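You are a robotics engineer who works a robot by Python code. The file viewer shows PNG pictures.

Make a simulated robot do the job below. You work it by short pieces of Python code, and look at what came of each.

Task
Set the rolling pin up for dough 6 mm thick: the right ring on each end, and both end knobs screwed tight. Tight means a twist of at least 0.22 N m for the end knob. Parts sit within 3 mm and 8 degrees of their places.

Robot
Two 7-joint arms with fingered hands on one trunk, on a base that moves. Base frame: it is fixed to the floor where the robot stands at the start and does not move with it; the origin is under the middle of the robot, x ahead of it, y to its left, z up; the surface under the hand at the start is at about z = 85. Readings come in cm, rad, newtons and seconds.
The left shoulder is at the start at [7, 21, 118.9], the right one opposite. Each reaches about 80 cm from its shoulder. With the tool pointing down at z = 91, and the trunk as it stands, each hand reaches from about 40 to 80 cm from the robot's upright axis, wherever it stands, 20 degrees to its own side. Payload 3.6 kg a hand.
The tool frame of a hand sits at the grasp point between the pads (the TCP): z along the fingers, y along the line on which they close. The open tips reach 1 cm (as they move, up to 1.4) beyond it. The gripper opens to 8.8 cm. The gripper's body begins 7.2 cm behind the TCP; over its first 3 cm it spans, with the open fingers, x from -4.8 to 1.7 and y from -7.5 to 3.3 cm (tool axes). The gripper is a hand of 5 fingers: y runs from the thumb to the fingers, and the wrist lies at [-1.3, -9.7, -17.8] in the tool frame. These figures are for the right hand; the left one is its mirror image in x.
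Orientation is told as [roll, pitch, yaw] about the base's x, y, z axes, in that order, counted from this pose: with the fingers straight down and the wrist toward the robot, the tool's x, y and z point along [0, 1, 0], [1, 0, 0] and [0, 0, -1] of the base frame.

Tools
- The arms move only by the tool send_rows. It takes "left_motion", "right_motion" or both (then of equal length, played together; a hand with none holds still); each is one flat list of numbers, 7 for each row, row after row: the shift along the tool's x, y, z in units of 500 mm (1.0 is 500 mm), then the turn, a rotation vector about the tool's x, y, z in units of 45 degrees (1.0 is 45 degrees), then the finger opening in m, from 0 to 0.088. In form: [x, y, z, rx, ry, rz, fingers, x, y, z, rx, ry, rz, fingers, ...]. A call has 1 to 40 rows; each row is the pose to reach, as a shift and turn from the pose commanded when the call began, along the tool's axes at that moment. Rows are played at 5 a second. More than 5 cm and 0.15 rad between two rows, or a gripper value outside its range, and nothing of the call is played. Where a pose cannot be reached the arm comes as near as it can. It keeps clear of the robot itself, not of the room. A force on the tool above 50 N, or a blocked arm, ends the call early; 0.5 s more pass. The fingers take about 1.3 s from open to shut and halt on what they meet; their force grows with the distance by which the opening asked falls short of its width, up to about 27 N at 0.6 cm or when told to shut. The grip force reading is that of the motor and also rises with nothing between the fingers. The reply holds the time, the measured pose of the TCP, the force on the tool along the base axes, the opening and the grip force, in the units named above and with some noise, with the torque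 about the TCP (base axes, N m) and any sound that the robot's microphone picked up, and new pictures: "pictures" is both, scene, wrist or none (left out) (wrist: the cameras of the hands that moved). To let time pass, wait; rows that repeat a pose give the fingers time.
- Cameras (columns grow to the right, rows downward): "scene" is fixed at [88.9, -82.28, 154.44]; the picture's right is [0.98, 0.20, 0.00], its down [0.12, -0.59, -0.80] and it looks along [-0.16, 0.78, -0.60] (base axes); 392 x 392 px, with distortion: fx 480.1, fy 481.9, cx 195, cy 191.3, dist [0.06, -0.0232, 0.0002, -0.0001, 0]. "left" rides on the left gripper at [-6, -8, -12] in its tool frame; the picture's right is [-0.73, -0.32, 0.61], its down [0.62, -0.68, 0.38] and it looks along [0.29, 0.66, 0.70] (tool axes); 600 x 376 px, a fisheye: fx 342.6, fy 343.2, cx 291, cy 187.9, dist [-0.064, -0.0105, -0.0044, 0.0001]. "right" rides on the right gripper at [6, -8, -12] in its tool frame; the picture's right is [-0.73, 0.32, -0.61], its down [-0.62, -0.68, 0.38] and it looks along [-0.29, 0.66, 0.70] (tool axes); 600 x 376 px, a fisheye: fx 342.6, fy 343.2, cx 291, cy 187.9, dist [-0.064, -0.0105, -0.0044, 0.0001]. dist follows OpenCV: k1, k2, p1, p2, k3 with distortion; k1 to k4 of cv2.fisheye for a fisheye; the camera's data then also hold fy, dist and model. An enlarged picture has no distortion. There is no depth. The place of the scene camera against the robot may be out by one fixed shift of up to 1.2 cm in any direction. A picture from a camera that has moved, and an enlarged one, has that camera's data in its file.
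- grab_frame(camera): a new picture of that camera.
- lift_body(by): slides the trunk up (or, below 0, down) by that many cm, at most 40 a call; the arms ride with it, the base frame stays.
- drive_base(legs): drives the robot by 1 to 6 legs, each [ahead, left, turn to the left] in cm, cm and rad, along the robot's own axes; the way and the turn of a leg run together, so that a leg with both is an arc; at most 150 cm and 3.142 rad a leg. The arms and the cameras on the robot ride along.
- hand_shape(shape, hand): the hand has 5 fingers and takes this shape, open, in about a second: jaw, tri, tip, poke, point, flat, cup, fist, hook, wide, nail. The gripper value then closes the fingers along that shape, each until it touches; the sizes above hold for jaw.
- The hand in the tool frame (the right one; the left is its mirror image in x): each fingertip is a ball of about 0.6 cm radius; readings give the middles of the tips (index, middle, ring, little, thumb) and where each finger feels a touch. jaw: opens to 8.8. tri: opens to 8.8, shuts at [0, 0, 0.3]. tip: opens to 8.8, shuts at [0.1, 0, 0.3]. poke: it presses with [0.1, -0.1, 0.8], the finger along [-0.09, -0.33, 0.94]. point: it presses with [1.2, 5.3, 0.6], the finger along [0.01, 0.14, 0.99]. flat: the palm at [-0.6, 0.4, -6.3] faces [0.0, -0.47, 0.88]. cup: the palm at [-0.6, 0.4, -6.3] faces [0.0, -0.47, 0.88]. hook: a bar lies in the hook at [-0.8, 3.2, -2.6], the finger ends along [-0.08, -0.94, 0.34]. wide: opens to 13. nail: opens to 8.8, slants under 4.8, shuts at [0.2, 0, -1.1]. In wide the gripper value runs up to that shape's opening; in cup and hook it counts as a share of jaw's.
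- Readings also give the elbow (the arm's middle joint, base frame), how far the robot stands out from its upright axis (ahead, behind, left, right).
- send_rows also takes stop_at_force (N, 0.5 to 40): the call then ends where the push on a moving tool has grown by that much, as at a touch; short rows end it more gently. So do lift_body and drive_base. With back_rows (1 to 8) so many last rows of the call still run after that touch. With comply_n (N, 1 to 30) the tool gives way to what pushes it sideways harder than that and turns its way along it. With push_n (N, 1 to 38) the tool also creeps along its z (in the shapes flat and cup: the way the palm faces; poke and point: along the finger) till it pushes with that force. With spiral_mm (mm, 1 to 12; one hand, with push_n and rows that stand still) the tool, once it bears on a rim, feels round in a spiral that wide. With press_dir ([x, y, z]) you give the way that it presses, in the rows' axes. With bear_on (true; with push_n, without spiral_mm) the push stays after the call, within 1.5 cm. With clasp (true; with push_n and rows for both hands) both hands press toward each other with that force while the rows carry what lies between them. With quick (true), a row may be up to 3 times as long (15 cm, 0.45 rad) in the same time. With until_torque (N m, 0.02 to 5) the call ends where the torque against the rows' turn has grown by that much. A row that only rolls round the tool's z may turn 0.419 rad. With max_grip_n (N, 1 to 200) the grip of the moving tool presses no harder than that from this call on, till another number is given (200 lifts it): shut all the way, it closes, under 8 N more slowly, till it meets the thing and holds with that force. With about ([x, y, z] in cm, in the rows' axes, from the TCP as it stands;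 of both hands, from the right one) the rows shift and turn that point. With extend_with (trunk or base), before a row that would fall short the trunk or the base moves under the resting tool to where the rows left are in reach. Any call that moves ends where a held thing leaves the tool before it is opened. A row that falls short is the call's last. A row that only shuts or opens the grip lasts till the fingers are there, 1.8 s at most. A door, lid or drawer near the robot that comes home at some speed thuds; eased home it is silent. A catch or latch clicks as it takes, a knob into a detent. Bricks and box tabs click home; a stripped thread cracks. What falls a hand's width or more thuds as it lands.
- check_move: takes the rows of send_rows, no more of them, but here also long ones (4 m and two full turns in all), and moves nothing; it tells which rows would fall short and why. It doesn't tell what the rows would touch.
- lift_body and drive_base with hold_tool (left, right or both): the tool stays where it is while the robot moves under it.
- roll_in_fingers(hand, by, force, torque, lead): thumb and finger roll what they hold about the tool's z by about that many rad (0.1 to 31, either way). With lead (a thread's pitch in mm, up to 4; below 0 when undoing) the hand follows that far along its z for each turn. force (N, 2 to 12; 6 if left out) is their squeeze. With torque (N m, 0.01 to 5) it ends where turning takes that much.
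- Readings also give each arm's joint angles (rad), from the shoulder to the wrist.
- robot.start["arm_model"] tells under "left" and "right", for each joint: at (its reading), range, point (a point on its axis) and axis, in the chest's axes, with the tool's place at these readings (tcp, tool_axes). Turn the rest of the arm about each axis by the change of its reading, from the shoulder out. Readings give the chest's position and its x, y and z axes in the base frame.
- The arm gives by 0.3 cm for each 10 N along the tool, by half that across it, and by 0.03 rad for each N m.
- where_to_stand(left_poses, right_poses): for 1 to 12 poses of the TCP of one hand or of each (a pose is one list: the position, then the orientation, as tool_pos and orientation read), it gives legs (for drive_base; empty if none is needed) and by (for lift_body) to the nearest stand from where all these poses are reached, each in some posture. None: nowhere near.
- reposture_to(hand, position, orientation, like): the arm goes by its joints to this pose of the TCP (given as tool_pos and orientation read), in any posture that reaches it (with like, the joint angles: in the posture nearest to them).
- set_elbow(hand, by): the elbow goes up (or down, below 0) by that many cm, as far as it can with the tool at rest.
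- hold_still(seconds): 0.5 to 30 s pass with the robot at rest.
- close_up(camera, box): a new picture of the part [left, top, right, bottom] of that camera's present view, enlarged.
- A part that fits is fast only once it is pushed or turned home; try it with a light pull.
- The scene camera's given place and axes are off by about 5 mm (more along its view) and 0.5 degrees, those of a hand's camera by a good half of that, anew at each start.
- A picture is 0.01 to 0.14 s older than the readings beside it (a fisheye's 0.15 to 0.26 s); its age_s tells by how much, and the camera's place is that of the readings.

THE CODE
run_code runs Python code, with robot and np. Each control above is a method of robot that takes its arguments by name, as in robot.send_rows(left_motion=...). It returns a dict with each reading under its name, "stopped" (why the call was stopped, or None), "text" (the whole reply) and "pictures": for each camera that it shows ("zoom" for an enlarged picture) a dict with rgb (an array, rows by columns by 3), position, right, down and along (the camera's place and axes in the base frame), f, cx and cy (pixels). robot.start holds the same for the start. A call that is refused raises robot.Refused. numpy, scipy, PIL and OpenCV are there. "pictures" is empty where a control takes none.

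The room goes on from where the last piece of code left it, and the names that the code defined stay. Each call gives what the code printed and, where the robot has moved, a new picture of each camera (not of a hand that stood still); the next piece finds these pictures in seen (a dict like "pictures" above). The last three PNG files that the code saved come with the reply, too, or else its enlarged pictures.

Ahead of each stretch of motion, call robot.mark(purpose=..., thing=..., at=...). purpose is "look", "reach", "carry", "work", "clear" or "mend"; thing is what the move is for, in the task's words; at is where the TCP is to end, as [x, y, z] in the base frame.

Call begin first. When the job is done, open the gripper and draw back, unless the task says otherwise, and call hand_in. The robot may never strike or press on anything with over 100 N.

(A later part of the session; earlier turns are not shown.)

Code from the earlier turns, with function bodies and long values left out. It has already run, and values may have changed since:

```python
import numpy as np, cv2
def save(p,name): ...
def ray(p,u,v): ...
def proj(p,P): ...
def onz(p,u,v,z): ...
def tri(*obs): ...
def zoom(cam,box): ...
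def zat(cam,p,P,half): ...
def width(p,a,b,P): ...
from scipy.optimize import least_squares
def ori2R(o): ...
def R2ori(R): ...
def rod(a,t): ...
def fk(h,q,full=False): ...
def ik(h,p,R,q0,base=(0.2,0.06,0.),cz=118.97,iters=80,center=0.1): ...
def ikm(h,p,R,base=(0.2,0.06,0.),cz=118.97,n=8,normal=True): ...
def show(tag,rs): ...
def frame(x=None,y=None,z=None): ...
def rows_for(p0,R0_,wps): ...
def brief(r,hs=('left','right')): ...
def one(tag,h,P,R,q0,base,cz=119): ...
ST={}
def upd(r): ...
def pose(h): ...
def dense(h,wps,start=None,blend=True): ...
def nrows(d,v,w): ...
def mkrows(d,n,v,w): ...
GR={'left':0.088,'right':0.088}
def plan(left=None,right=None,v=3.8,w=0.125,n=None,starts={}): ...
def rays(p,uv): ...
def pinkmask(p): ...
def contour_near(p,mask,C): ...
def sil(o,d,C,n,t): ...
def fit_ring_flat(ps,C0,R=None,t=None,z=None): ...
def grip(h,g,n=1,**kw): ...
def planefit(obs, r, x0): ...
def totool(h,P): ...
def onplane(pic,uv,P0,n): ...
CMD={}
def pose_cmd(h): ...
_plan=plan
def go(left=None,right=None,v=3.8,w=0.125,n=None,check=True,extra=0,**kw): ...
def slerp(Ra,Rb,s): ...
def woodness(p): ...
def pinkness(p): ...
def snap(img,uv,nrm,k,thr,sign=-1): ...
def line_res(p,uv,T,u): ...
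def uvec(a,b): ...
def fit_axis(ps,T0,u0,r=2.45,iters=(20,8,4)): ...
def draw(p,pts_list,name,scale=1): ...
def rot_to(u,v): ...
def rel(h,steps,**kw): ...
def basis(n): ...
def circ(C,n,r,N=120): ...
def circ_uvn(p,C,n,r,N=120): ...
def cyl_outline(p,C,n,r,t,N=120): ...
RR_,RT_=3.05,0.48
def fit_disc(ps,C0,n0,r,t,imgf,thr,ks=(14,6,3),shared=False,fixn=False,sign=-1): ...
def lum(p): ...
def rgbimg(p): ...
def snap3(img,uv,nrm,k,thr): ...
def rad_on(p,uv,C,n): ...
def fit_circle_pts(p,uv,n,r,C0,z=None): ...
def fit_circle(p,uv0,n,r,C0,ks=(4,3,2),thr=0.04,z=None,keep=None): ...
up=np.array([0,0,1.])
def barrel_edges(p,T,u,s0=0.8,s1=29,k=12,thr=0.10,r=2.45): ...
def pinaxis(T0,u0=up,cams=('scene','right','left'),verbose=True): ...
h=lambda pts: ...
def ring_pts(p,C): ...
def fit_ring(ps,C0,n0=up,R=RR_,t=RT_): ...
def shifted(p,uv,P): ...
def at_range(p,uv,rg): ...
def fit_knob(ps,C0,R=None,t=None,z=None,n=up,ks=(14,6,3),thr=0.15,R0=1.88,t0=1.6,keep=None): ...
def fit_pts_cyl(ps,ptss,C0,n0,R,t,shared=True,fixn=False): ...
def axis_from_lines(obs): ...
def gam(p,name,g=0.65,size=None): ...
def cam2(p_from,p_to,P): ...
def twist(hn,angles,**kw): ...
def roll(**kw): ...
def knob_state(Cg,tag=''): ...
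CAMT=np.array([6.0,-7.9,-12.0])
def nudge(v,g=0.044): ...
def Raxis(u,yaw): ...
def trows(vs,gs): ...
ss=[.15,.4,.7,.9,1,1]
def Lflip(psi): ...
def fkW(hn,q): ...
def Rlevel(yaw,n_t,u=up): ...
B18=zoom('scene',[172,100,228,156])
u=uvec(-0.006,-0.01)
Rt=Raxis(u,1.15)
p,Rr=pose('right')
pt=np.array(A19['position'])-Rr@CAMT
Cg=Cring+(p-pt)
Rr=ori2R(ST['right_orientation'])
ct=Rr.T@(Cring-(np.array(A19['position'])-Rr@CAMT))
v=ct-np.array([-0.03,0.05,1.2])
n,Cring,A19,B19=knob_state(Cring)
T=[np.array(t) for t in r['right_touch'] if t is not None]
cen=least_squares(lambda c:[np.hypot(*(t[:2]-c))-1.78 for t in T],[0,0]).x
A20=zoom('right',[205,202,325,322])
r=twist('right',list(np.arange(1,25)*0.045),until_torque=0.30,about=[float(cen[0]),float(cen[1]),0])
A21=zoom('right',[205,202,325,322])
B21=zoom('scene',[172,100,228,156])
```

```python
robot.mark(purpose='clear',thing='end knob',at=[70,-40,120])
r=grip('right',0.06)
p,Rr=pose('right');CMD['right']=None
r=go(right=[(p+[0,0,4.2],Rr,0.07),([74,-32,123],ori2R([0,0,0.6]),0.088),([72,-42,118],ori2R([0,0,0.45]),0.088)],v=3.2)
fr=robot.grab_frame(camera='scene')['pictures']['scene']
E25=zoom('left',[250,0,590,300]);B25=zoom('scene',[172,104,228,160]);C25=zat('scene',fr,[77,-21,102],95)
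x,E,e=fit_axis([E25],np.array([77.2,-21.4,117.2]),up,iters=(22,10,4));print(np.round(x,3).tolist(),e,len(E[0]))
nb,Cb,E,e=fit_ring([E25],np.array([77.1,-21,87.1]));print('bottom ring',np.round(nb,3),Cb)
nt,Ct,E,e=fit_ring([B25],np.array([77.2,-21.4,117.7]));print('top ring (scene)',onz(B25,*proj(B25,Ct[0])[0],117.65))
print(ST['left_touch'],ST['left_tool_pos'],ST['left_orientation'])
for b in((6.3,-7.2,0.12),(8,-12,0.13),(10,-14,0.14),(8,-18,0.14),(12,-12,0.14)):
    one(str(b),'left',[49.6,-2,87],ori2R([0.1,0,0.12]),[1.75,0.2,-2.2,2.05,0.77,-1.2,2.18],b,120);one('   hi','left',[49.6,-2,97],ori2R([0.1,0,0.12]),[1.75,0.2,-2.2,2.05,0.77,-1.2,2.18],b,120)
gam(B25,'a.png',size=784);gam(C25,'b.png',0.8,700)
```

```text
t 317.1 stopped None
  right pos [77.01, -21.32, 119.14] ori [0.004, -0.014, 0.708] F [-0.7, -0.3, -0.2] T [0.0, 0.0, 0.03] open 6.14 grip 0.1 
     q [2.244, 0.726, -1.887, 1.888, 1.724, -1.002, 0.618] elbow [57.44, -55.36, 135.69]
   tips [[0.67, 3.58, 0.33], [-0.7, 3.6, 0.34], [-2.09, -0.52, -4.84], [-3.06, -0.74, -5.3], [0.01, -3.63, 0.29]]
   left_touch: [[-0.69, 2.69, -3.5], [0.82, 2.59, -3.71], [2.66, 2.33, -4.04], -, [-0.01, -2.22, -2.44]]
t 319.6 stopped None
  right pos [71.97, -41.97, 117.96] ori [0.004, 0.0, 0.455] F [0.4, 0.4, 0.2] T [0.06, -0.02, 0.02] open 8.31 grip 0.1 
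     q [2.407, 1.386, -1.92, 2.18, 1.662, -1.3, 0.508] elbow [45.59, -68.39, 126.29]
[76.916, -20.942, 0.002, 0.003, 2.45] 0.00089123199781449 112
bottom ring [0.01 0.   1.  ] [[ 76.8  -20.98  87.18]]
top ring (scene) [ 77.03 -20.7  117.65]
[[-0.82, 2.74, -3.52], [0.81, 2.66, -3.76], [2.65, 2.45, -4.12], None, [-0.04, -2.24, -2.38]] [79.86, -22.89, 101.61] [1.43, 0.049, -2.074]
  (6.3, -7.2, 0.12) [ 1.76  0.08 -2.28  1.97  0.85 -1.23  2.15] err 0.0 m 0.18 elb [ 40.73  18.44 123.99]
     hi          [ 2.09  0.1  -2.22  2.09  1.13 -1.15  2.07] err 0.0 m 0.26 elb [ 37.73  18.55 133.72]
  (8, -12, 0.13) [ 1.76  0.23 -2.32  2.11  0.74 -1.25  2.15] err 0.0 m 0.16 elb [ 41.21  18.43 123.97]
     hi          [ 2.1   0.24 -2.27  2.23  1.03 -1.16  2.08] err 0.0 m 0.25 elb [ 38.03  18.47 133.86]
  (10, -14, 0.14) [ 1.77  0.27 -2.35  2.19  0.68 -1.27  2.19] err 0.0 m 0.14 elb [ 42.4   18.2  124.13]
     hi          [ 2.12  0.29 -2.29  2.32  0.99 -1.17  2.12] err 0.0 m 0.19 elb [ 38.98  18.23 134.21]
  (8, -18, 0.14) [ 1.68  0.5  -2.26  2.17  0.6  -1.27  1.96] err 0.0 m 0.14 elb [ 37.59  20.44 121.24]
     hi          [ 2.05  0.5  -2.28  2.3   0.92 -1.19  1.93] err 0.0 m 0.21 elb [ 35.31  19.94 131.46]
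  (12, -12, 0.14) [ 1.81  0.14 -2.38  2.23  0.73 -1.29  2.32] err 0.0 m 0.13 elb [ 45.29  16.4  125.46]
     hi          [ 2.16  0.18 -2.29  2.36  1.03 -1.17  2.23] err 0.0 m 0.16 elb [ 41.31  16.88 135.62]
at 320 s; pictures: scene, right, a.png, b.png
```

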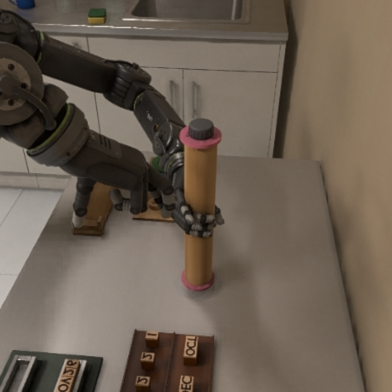

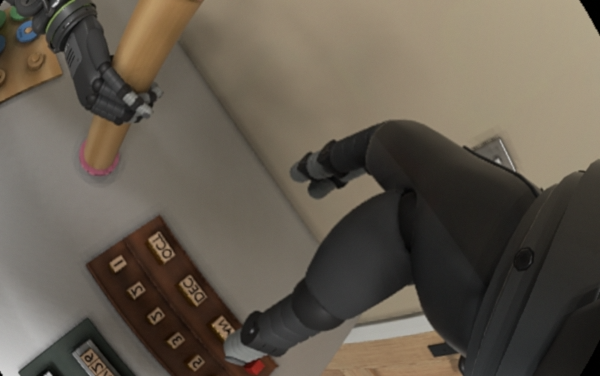

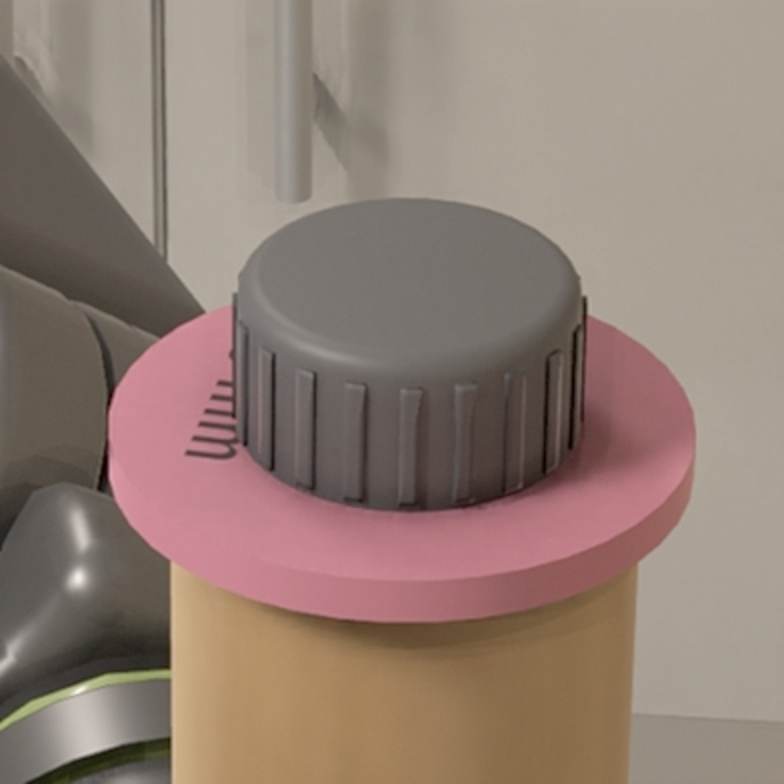

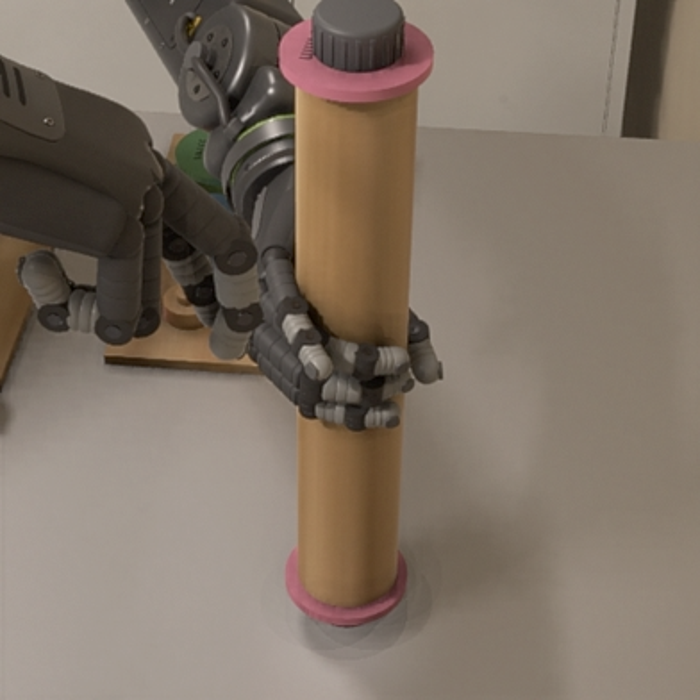

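```python
pl,Rl=pose('left');cc=np.array([76.92,-20.95,102.15]);u_t=-Rl.T@uvec(0.004,0.003);c_t=Rl.T@(cc-pl);print(u_t,c_t)
robot.mark(purpose='carry',thing='rolling pin',at=[49.6,-2,86.6])
CMD['left']=None
r=go(left=[(pl+[0,0,5.5],Rl,0.0)],v=2.2)
r=upd(robot.drive_base(legs=[[-16.9,11.3,-0.01]]));CMD['left']=CMD['right']=None
brief(r);print(r['robot x, y, heading'],r['chest position'],r['left_touch'],r['left_fingertips'])
pl,Rl=pose('left');uu=-Rl@u_t;cc=pl+Rl@c_t
E26=zoom('left',[250,0,590,300]);x,E,e=fit_axis([E26],cc+15*uu,uu,iters=(16,8,4));print(np.round(x,3).tolist(),e,len(E[0]),'expected',cc+15*uu,uu)
B26=zoom('scene',[62,160,142,240]);gam(B26,'a.png',0.7,784);gam(E26,'b.png',0.8)
```

```text
[-0.99  0.05  0.14] [ 0.03 -0.31 -3.55]
t 321.9 stopped None
  left pos [79.65, -22.74, 107.14] ori [1.435, 0.051, -2.085] F [0.1, 0.7, -4.6] T [-0.06, -0.14, 0.02] open 2.47 grip 27.5 
     q [1.108, 0.538, -1.297, 1.829, -1.644, 0.271, 1.304] elbow [52.58, 18.59, 108.5]
t 324.3 stopped None
  left pos [62.13, -14.19, 107.11] ori [1.43, 0.052, -2.095] F [0.2, 0.0, -4.5] T [-0.06, -0.13, -0.02] open 2.52 grip 26.7 
     q [1.11, 0.538, -1.297, 1.831, -1.646, 0.274, 1.309] elbow [35.52, 26.96, 109.04]
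  right pos [54.28, -33.23, 117.92] ori [0.004, -0.001, 0.447] F [-0.6, 0.7, -0.1] T [0.0, 0.04, 0.0] open 8.31 grip 0.1 
     q [2.409, 1.386, -1.92, 2.182, 1.662, -1.302, 0.508] elbow [27.68, -59.43, 126.27]
[7.85, -10.93, 0.13] [8.46, -10.84, 120.62] [[-0.8, 2.7, -3.5], [0.93, 2.66, -3.62], [2.54, 2.42, -4.16], [3.83, 2.37, -4.8], [-0.06, -2.24, -2.32]] [[-0.5, 1.43, 0.25], [0.83, 0.69, -0.07], [2.25, 1.02, 0.0], [3.56, 4.86, -1.69], [-0.16, -1.41, 0.02]]
[59.233, -12.365, 0.002, -0.002, 2.45] 0.011774362409707972 102 expected [ 59.27 -12.19 122.65] [0. 0. 1.]
at 324 s; pictures: scene, right, left, a.png, b.png
```

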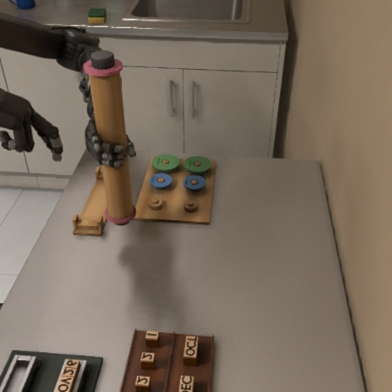

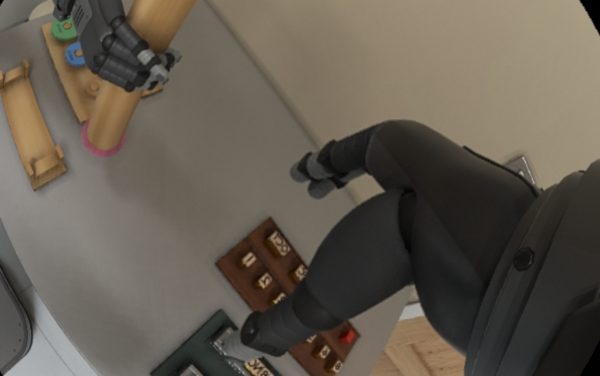

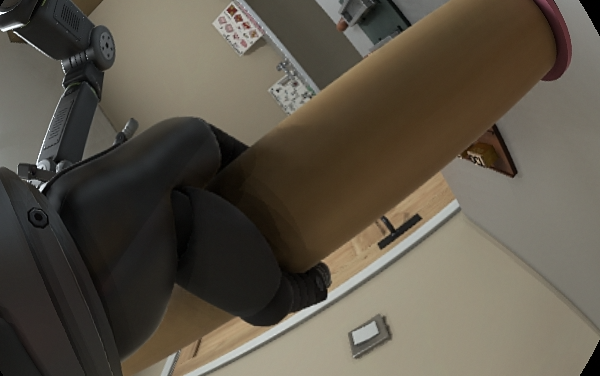

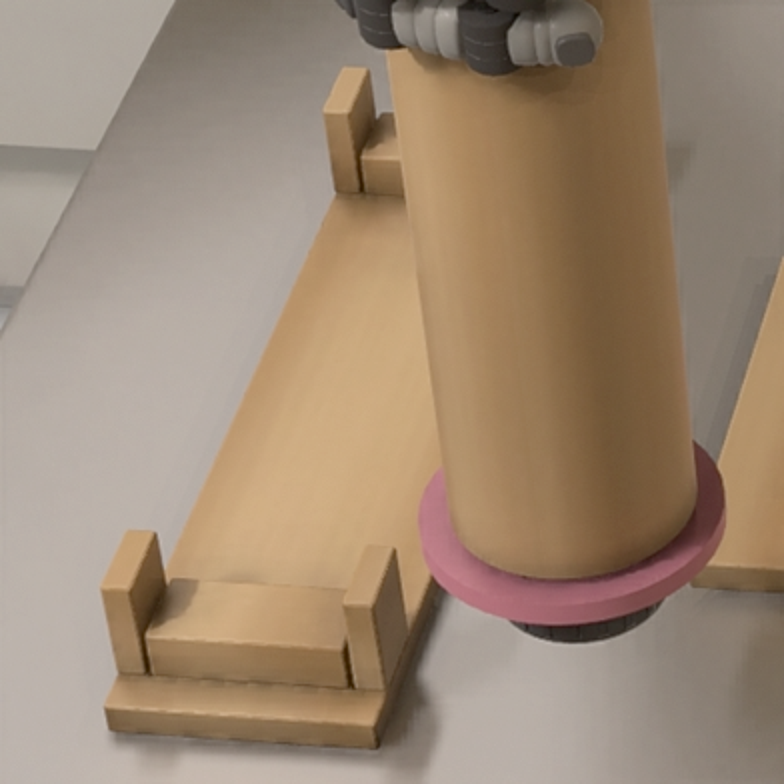

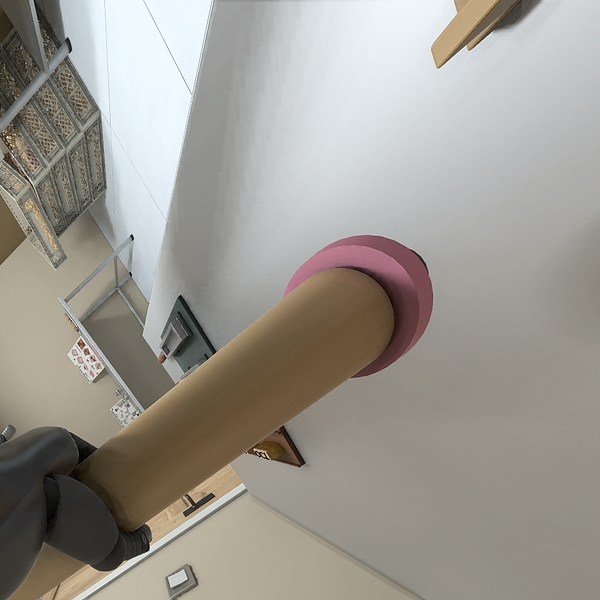

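```python
A26=zoom('right',[0,55,140,195]);A27=zoom('right',[20,135,80,195]);gam(A26,'a.png',0.8);gam(A27,'b.png',0.8)
for nm,uv,z in[('plate FL top',(106,706),85.6),('plate FR top',(378,724),85.6),('plate FL bottom',(110,730),85),('plate FR bottom',(377,748),85),('post L base',(118,675),85.6),('post R base',(384,688),85.6),('post Lin base',(146,675),85.6),('post Rin base',(353,687),85.6),('far post base',(335,192),85.6)]:
    print(nm,onz(B26,*h(uv),z))
P=onz(B26,*h((146,675)),85.6);print('post top',onplane(B26,h((129,590)),P,[-0.12,0.993,0]),onplane(B26,h((372,603)),P,[-0.12,0.993,0]),onplane(B26,h((344,602)),P,[-0.12,0.993,0]),'block top',onplane(B26,h((250,644)),P,[-0.12,0.993,0]))
```

```text
plate FL top [ 47.93 -12.57  85.6 ]
plate FR top [ 53.92 -11.93  85.6 ]
plate FL bottom [ 47.97 -12.68  85.  ]
plate FR bottom [ 53.86 -12.05  85.  ]
post L base [ 47.78 -11.57  85.6 ]
post R base [ 53.63 -10.8   85.6 ]
post Lin base [ 48.38 -11.45  85.6 ]
post Rin base [ 52.96 -10.9   85.6 ]
far post base [45.88  6.49 85.6 ]
post top [ 48.38 -11.45  88.04] [ 53.67 -10.81  88.06] [ 53.06 -10.88  88.04] block top [ 50.83 -11.15  86.68]
at 324 s; pictures: a.png, b.png
```

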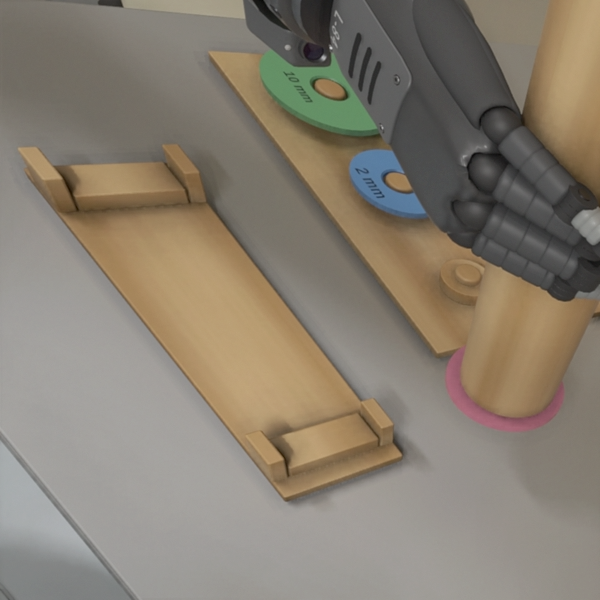

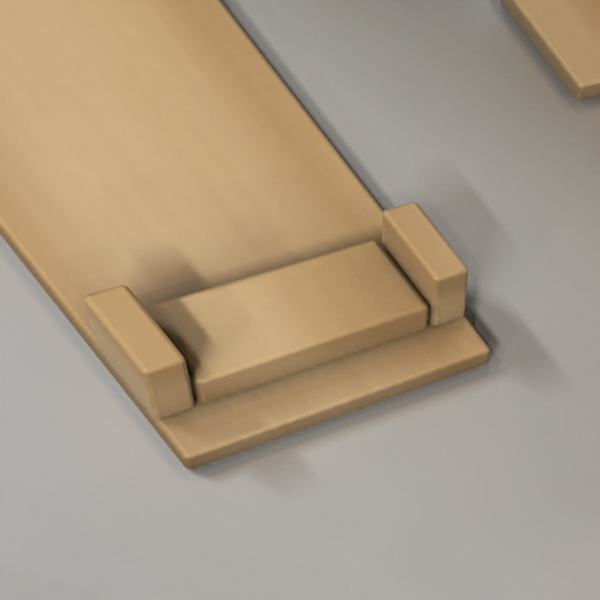

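```python
print('right cam: near support centre',(onz(A27,*(163,417),85.75)+onz(A27,*(463,318),85.75))/2,'far',(onz(A26,*(62,211),85.75)+onz(A26,*(207,202),85.75))/2)
a_end=np.array([np.sin(0.12),-np.cos(0.12),0])      # first end points to the right again
Rn=ori2R([0,0,0.12]);Rf=rot_to(Rn@u_t,a_end)@Rn;print(R2ori(Rf))
Cf=np.array([49.7,-2.1,89.38])
pl,Rl=pose('left');c0=pl+Rl@c_t
wp=[]
for s,c in((0.3,[57,-9.5,108.5]),(0.7,[52.5,-5,105]),(1.0,[49.7,-2.1,99]),(1.0,[49.7,-2.1,94.5])):
    Ri=slerp(Rl,Rf,s);wp.append((np.array(c)-Ri@c_t,Ri,0.0))
d=dense('left',wp)
for i in np.linspace(0,len(d[2])-1,12).astype(int):
    Ri=d[3][int(i)].as_matrix();c=d[2][i]+Ri@c_t
    print('c',c,'end1',c+Ri@u_t*17.2,'end2',c-Ri@u_t*17.2,'cam',d[2][i]+Ri@[-6,-8,-12])
m=_plan(left=wp+[(Cf+[0,0,1]-Rf@c_t,Rf,0.0)],v=2.4,w=0.1);print(len(m['left_motion'])//7,robot.check_move(**m)['text'])
```

```text
right cam: near support centre [ 51.03 -11.77  85.75] far [48.97  6.21 85.75]
[-0.14 -0.    0.07]
c [ 59.23 -12.19 107.65] end1 [ 59.19 -12.2   90.45] end2 [ 59.27 -12.18 124.85] cam [ 55.22  -0.71 103.27]
c [ 58.4  -11.35 107.86] end1 [ 55.98 -13.23  90.94] end2 [ 60.83  -9.48 124.79] cam [ 52.    -1.15 103.2 ]
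c [ 57.68 -10.5  108.14] end1 [ 53.25 -14.57  92.02] end2 [ 62.1   -6.43 124.26] cam [ 49.08  -1.96 103.67]
c [ 57.06  -9.63 108.42] end1 [ 51.17 -16.03  93.59] end2 [ 62.94  -3.22 123.26] cam [ 46.64  -3.   104.62]
c [ 55.93  -8.68 107.8 ] end1 [ 49.18 -17.49  94.67] end2 [ 62.69   0.13 120.93] cam [ 44.13  -4.17 105.11]
c [ 54.81  -7.68 107.  ] end1 [ 47.84 -18.77  95.86] end2 [ 61.78   3.42 118.14] cam [ 42.17  -5.3  105.78]
c [ 53.76  -6.58 106.16] end1 [ 47.24 -19.75  97.24] end2 [ 60.29   6.6  115.08] cam [ 40.86  -6.29 106.73]
c [ 52.8   -5.39 105.29] end1 [ 47.35 -20.29  98.63] end2 [ 58.24   9.5  111.95] cam [ 40.22  -6.98 107.81]
c [ 51.88  -4.44 103.75] end1 [ 48.1  -20.63  99.32] end2 [ 55.65  11.75 108.17] cam [ 40.22  -7.63 108.32]
c [ 51.    -3.55 101.88] end1 [ 49.36 -20.5   99.48] end2 [ 52.64  13.4  104.27] cam [ 40.77  -7.93 108.44]
c [50.1  -2.56 99.9 ] end1 [ 50.98 -19.72  99.25] end2 [ 49.22  14.61 100.54] cam [ 41.77  -7.69 108.33]
c [49.7 -2.1 94.5] end1 [ 51.76 -19.18  94.5 ] end2 [47.64 14.98 94.5 ] cam [ 42.31  -7.41 103.67]
30 every row is in reach
left fingertips at the last pose, as now bent (base frame): [[51.6, -3.0, 86.7], [50.7, -1.6, 86.8], [50.9, -0.2, 86.7], [54.7, 1.4, 88.1], [48.7, -2.8, 86.9]]
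at 324 s; pictures: scene
```

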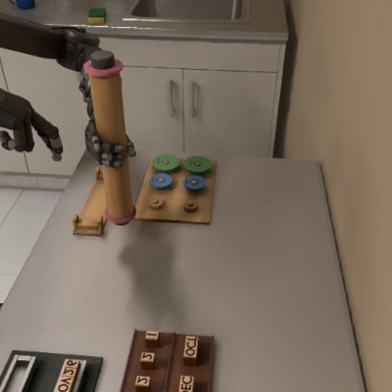

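```python
r=go(left=wp,v=2.2,w=0.095,extra=2);print(r['left_touch'],r['left_fingertips'])
fr=robot.grab_frame(camera='scene')['pictures']['scene']
B28=zoom('scene',[45,115,165,245]);A28=zoom('right',[0,20,170,200]);E28=zoom('left',[250,0,590,300])
gam(B28,'a.png',0.8,784);gam(A28,'b.png',0.8);gam(E28,'c.png',0.8)
def fit_h(p,c0,a0,r=2.47):
    # near-horizontal barrel: centre (x,z) at fixed y, slopes
    x=np.array([c0[0],c0[2],a0[0]/a0[1],a0[2]/a0[1]])
    ax=lambda x:np.array([x[2],1,x[3]])/np.linalg.norm([x[2],1,x[3]]);cn=lambda x:np.array([x[0],c0[1],x[1]])
    for k in(20,8,4):
        E=barrel_edges(p,cn(x)+15*ax(x),ax(x),k=k,r=r);f=lambda x:line_res(p,E,cn(x),ax(x))-r
        x=least_squares(f,x,loss='cauchy',f_scale=0.03).x
    return np.round(x,3).tolist(),len(E),round(float(np.median(np.abs(f(x)))),3)
for nm,p in(('scene',B28),('right',A28),('left',E28)): print(nm,fit_h(p,np.array([49.7,-2.1,94.5]),-a_end))
```

```text
t 331.8 stopped None
  left pos [49.95, -2.69, 90.92] ori [-0.133, 0.0, 0.068] F [-0.5, -0.8, -5.3] T [-0.02, -0.04, 0.0] open 2.49 grip 27.2 
     q [1.634, 0.501, -2.079, 2.222, 0.602, -1.222, 2.014] elbow [38.52, 26.52, 120.84]
[[-0.8, 2.66, -3.52], [0.94, 2.62, -3.7], [2.49, 2.5, -4.11], [3.96, 1.98, -5.28], [-0.04, -2.19, -2.37]] [[-0.58, 1.35, 0.13], [0.83, 0.69, -0.07], [2.29, 0.94, -0.2], [3.62, 4.63, -1.59], [-0.04, -1.28, 0.04]]
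scene ([50.584, 95.112, -0.124, -0.071], 103, 0.015)
right ([50.316, 92.516, 0.012, -0.38], 77, 0.008)
left ([49.921, 94.029, -0.102, -0.002], 78, 0.0)
at 332 s; pictures: scene, left, a.png, b.png, c.png
```

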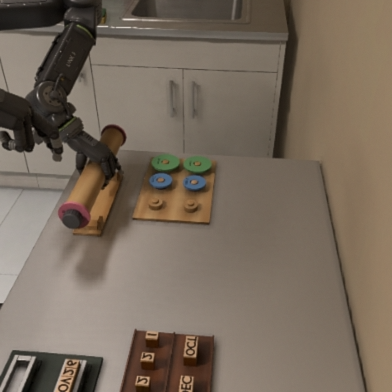

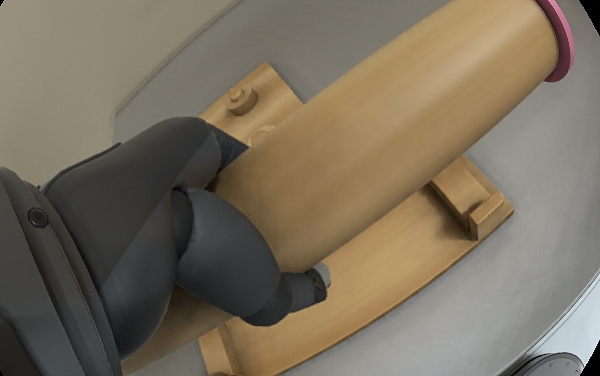

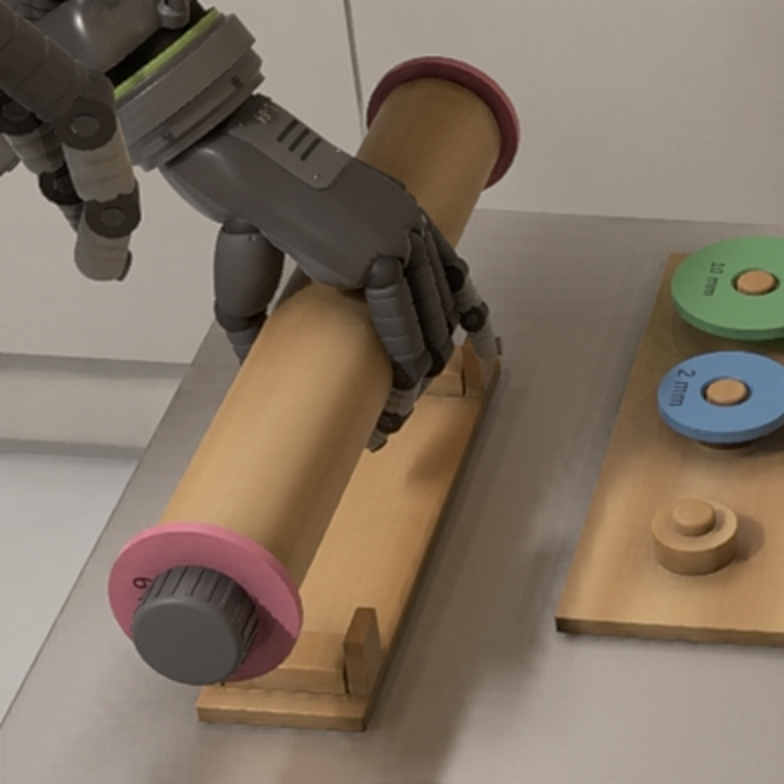

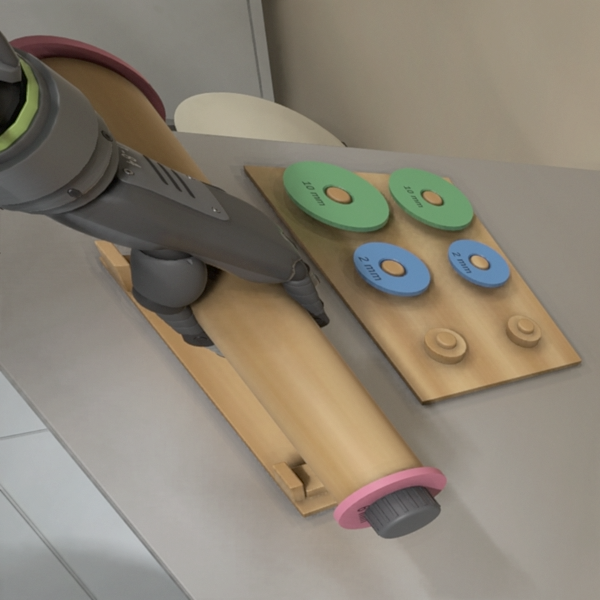

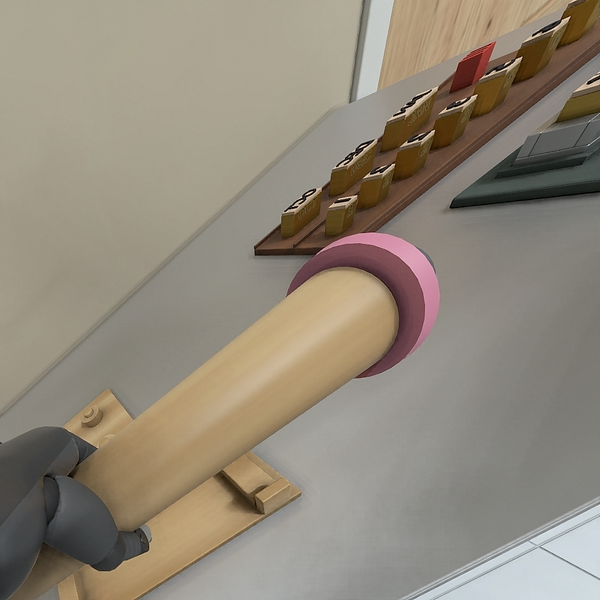

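```python
pa,pb=onz(E28,302,492,85.75),onz(E28,115,586,85.75);print('plate near edge',pa,pb,'slope',(pb[0]-pa[0])/(pb[1]-pa[1]))
sl=(pb[0]-pa[0])/(pb[1]-pa[1]);print('centre line x at y=-2.1:',pa[0]+sl*(-2.1-pa[1])+3.02)
n1,C1_,res=fit_pts_cyl([E28],[ring_pts(E28,np.array([51.5,-17.3,94.2]))],np.array([51.5,-17.3,94.2]),np.array([-0.11,0.99,1e-3]),RR_,RT_,fixn=True);print('ring 1 inner face',C1_,np.median(np.abs(res)))
print('knob 1 end',tri((B28,*h([189,636])),(A28,407,522)))
print('ring 2 at z=94.3',onz(B28,*h([443,124]),94.3),'ring 1',onz(B28,*h([205,604]),94.3))
print('cradle by scene',onz(B28,*h([198,706]),85.75),onz(B28,*h([364,712]),85.75),onz(B28,*h([501,365]),85.75))
```

```text
plate near edge [ 47.93 -13.21  85.75] [47.89  2.64 85.75] slope -0.002435721139186654
centre line x at y=-2.1: 50.92213739675802
ring 1 inner face [[ 51.4  -16.94  94.21]] 0.01
knob 1 end (array([ 51.7 , -19.  ,  94.69]), [0.22, 0.22])
ring 2 at z=94.3 [48.82 13.49 94.3 ] ring 1 [ 51.41 -16.76  94.3 ]
cradle by scene [ 48.06 -12.73  85.75] [ 53.89 -11.84  85.75] [51.88  9.26 85.75]
at 332 s; pictures: none, as the robot has not moved
```

```python
cc=np.array([49.9,-2.1,94.3])
steps=[([-0.05*min(1,z/2),0,-z],[0,0,0.01*min(1,z/2)],cc) for z in(0.3,0.8,1.3,1.8,2.3,2.8,3.2,3.5,3.7,3.85,3.95,4.0,4.0)]
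r=rel('left',steps,stop_at_force=4);print(r['left_touch'],r.get('left_mean force'))
B29=zoom('scene',[50,135,160,245]);gam(B29,'a.png',0.8,784);E29=zoom('left',[180,100,560,376]);gam(E29,'b.png',0.8)
```

```text
t 334.7 stopped None
  left pos [49.91, -2.53, 87.08] ori [-0.143, -0.008, 0.075] F [0.5, -1.0, -4.8] T [-0.02, 0.02, 0.02] open 2.5 grip 27.1 
     q [1.55, 0.475, -2.136, 2.159, 0.478, -1.197, 2.073] elbow [38.86, 26.36, 118.12]
[[-0.73, 2.68, -3.48], [0.78, 2.18, -1.81], [2.61, 2.5, -4.26], [3.92, 2.15, -5.0], [-0.01, -2.17, -2.45]] None
at 335 s; pictures: scene, left, a.png, b.png
```

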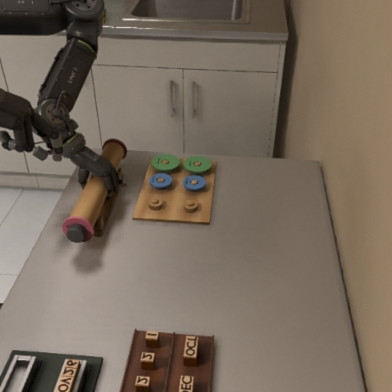

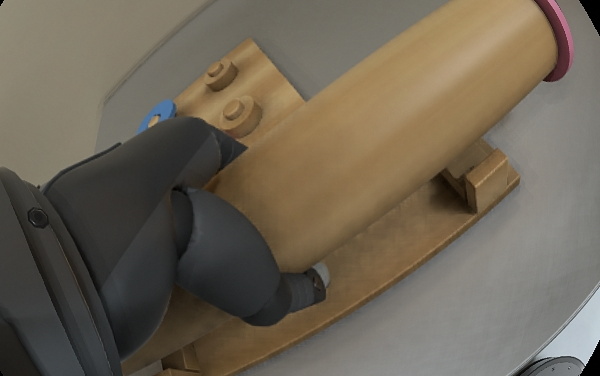

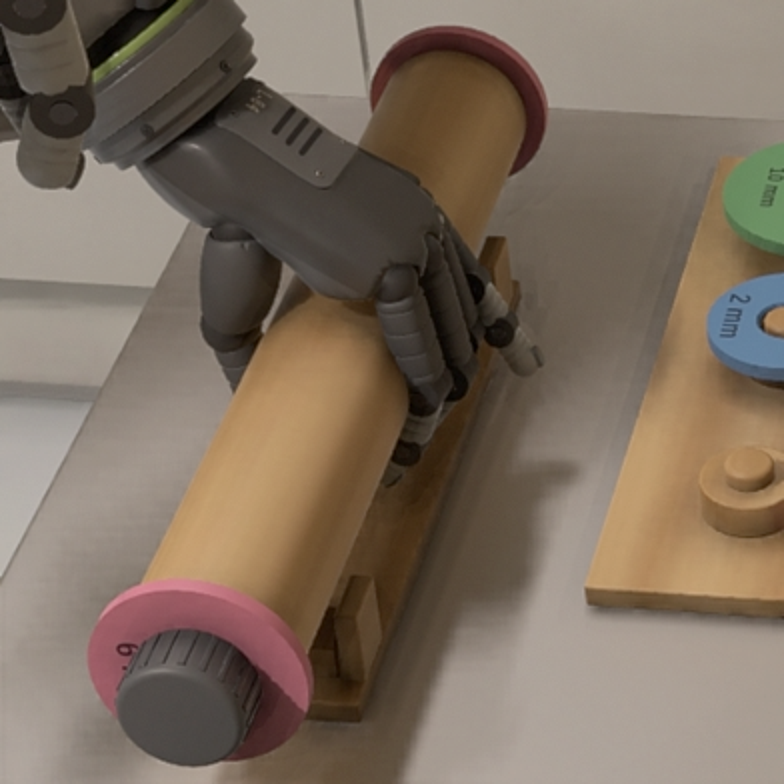

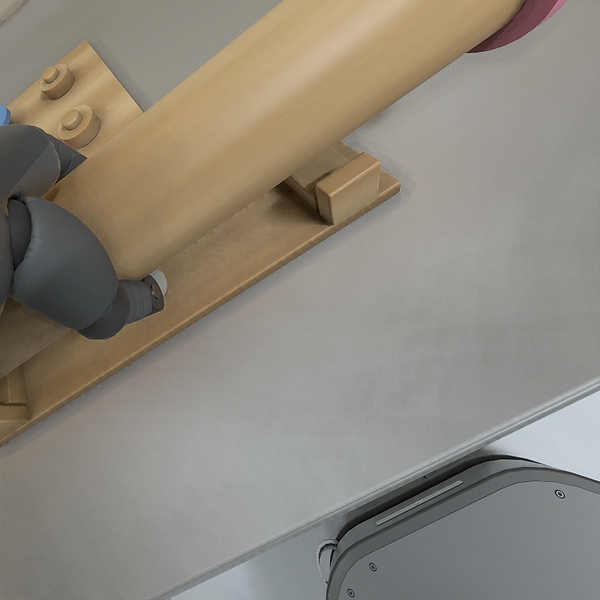

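```python
pc,Rc=pose_cmd('left')
seq=[(-0.15,0),(-0.28,0),(-0.28,0.022),(-0.28,0.027),(-0.28,0.032),(-0.25,0.037),(-0.2,0.042),(-0.15,0.048),(-0.1,0.056),(0,0.066),(0.1,0.078),(0.2,0.088),(0.2,0.088)]
r=upd(robot.send_rows(left_motion=rows_for(pc,Rc,[(pc+[0,0,z],Rc,g) for z,g in seq])));GR['left']=0.088;CMD['left']=(pc+[0,0,0.2],Rc)
brief(r,['left']);print(r.get('left_touch'),r['left_fingertips'],[l for l in r['text'].split('\n') if not l.startswith(('left_','right_','chest','trunk','robot x','stands','time_s'))])
B29=zoom('scene',[50,135,160,245]);gam(B29,'a.png',0.8,784);E29=zoom('left',[180,100,560,376]);gam(E29,'b.png',0.8)
```

```text
t 339.2 stopped None
  left pos [50.1, -2.65, 87.21] ori [-0.141, -0.008, 0.075] F [-0.5, -0.1, 0.0] T [-0.02, 0.01, 0.01] open 8.71 grip 0.1 
     q [1.552, 0.476, -2.129, 2.159, 0.487, -1.199, 2.066] elbow [39.06, 26.73, 118.54]
None [[-0.52, 4.57, 0.3], [0.89, 4.98, 0.39], [2.24, 4.96, 0.01], [3.54, 4.69, -1.55], [0.03, -5.05, 0.15]] ["left joints allow a turn about the tool's z of: [6.283, -1.222]"]
at 339 s; pictures: scene, left, a.png, b.png
```

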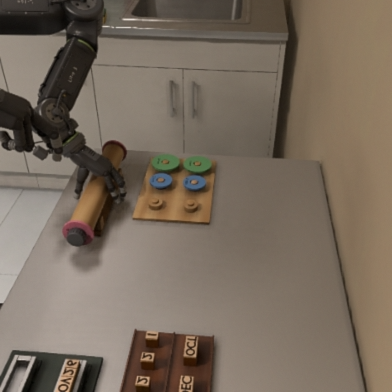

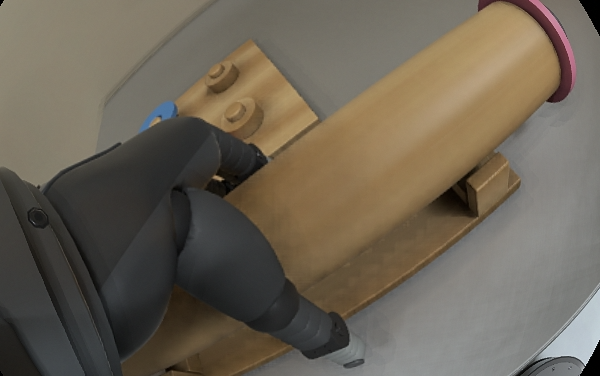

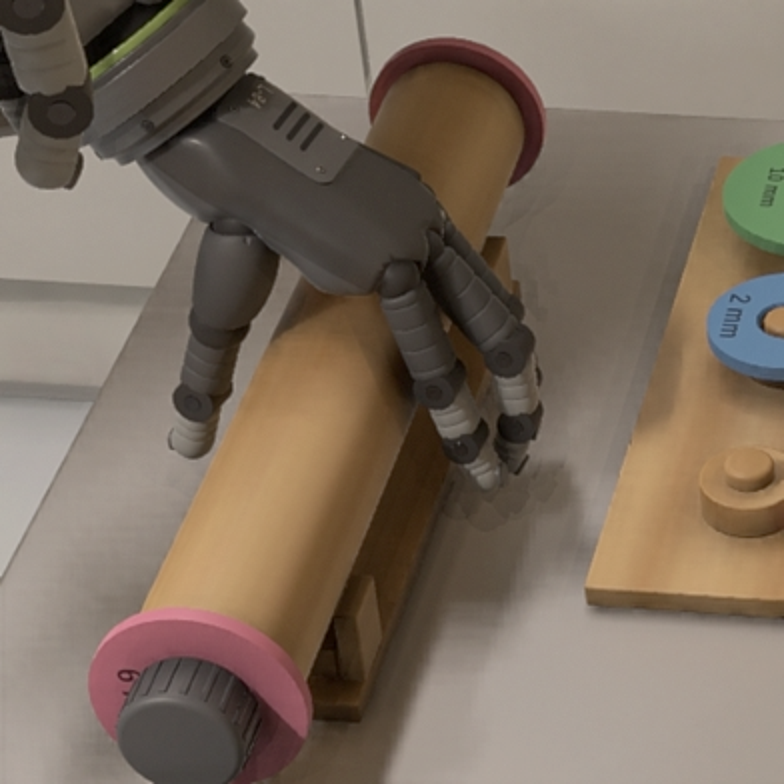

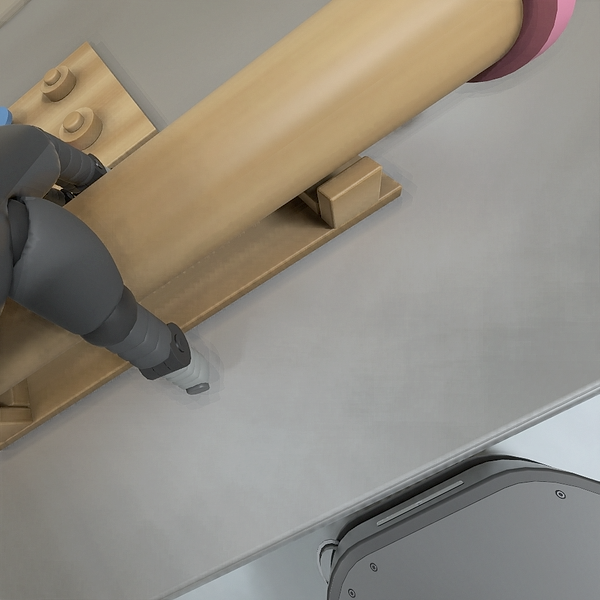

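```python
robot.mark(purpose='clear',thing='rolling pin',at=[53,22,110])
pc,Rc=pose_cmd('left')
r=go(left=[(pc+[0,0,9],Rc,0.088),([53,22,110],ori2R([0,0,0.0]),0.088)],extra=1)
fl=r['pictures']['left'] if 'left' in r['pictures'] else robot.grab_frame(camera='left')['pictures']['left']
fr=robot.grab_frame(camera='right')['pictures']['right'];fs=robot.grab_frame(camera='scene')['pictures']['scene']
Lz=zat('left',fl,[48,13.8,89.4],55);Rz=zat('right',fr,[51.7,-18,89.4],45);Sz=zoom('scene',[50,128,225,255])
gam(Lz,'a.png',0.8);gam(Rz,'b.png',0.8);gam(Sz,'c.png',0.8,784)
```

```text
t 342.9 stopped None
  left pos [53.13, 21.79, 110.12] ori [-0.004, 0.0, -0.001] F [-0.4, 0.5, -0.3] T [-0.01, 0.04, 0.02] open 8.71 grip 0.1 
     q [2.239, 1.234, -2.082, 2.129, 1.356, -1.093, 0.826] elbow [19.14, 40.04, 127.48]
at 343 s; pictures: scene, left, a.png, b.png, c.png
```

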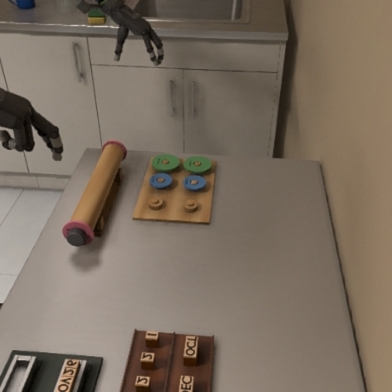

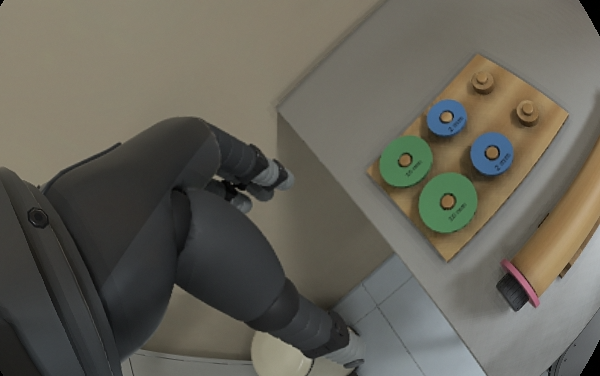

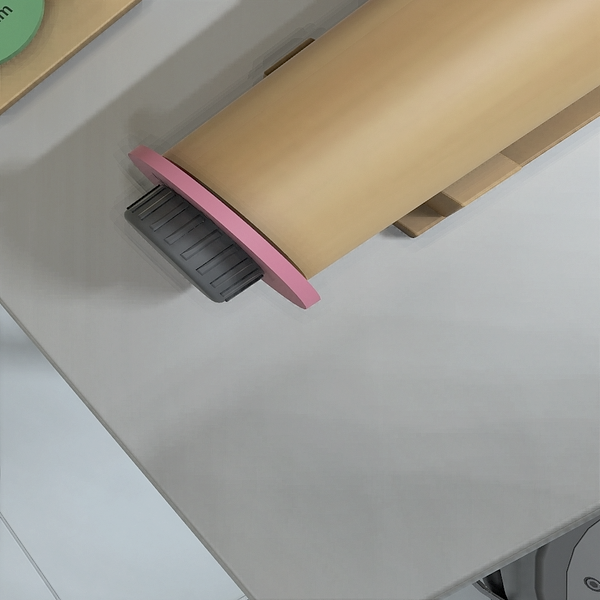

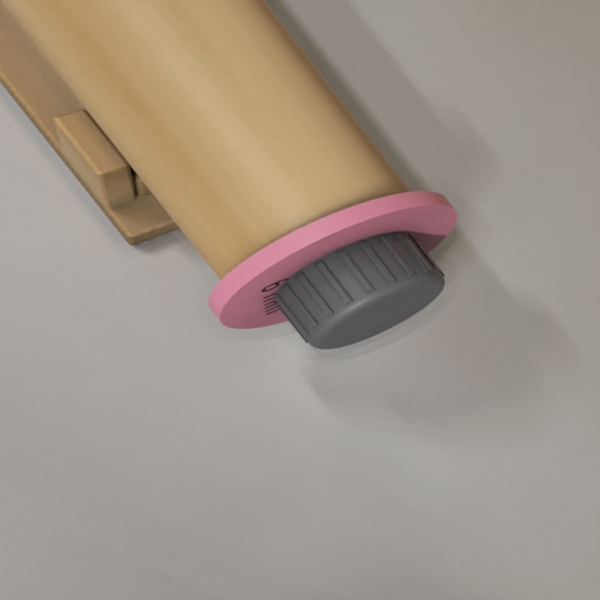

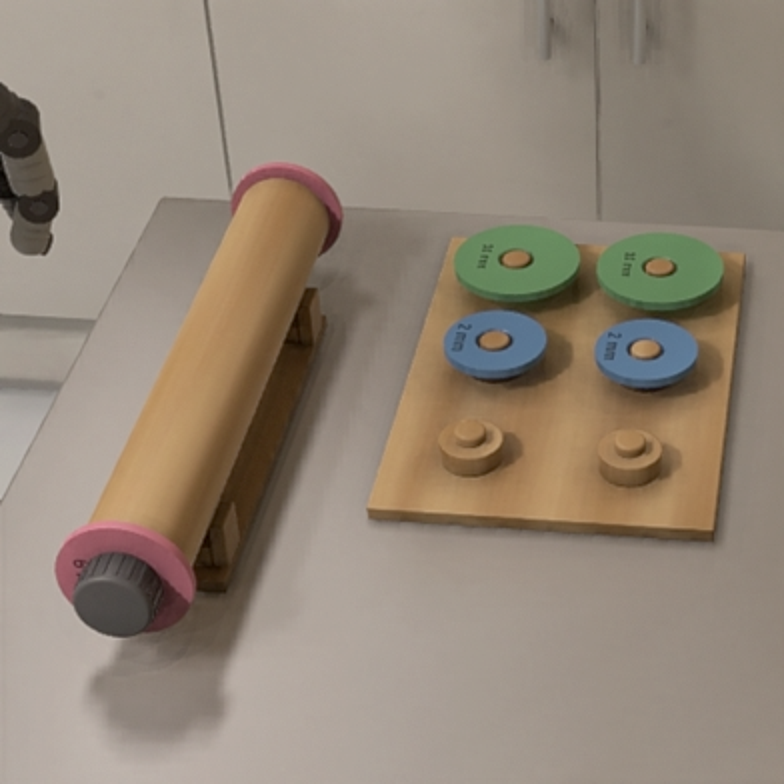

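Request:
hand_in()

```text
Handed in.
```

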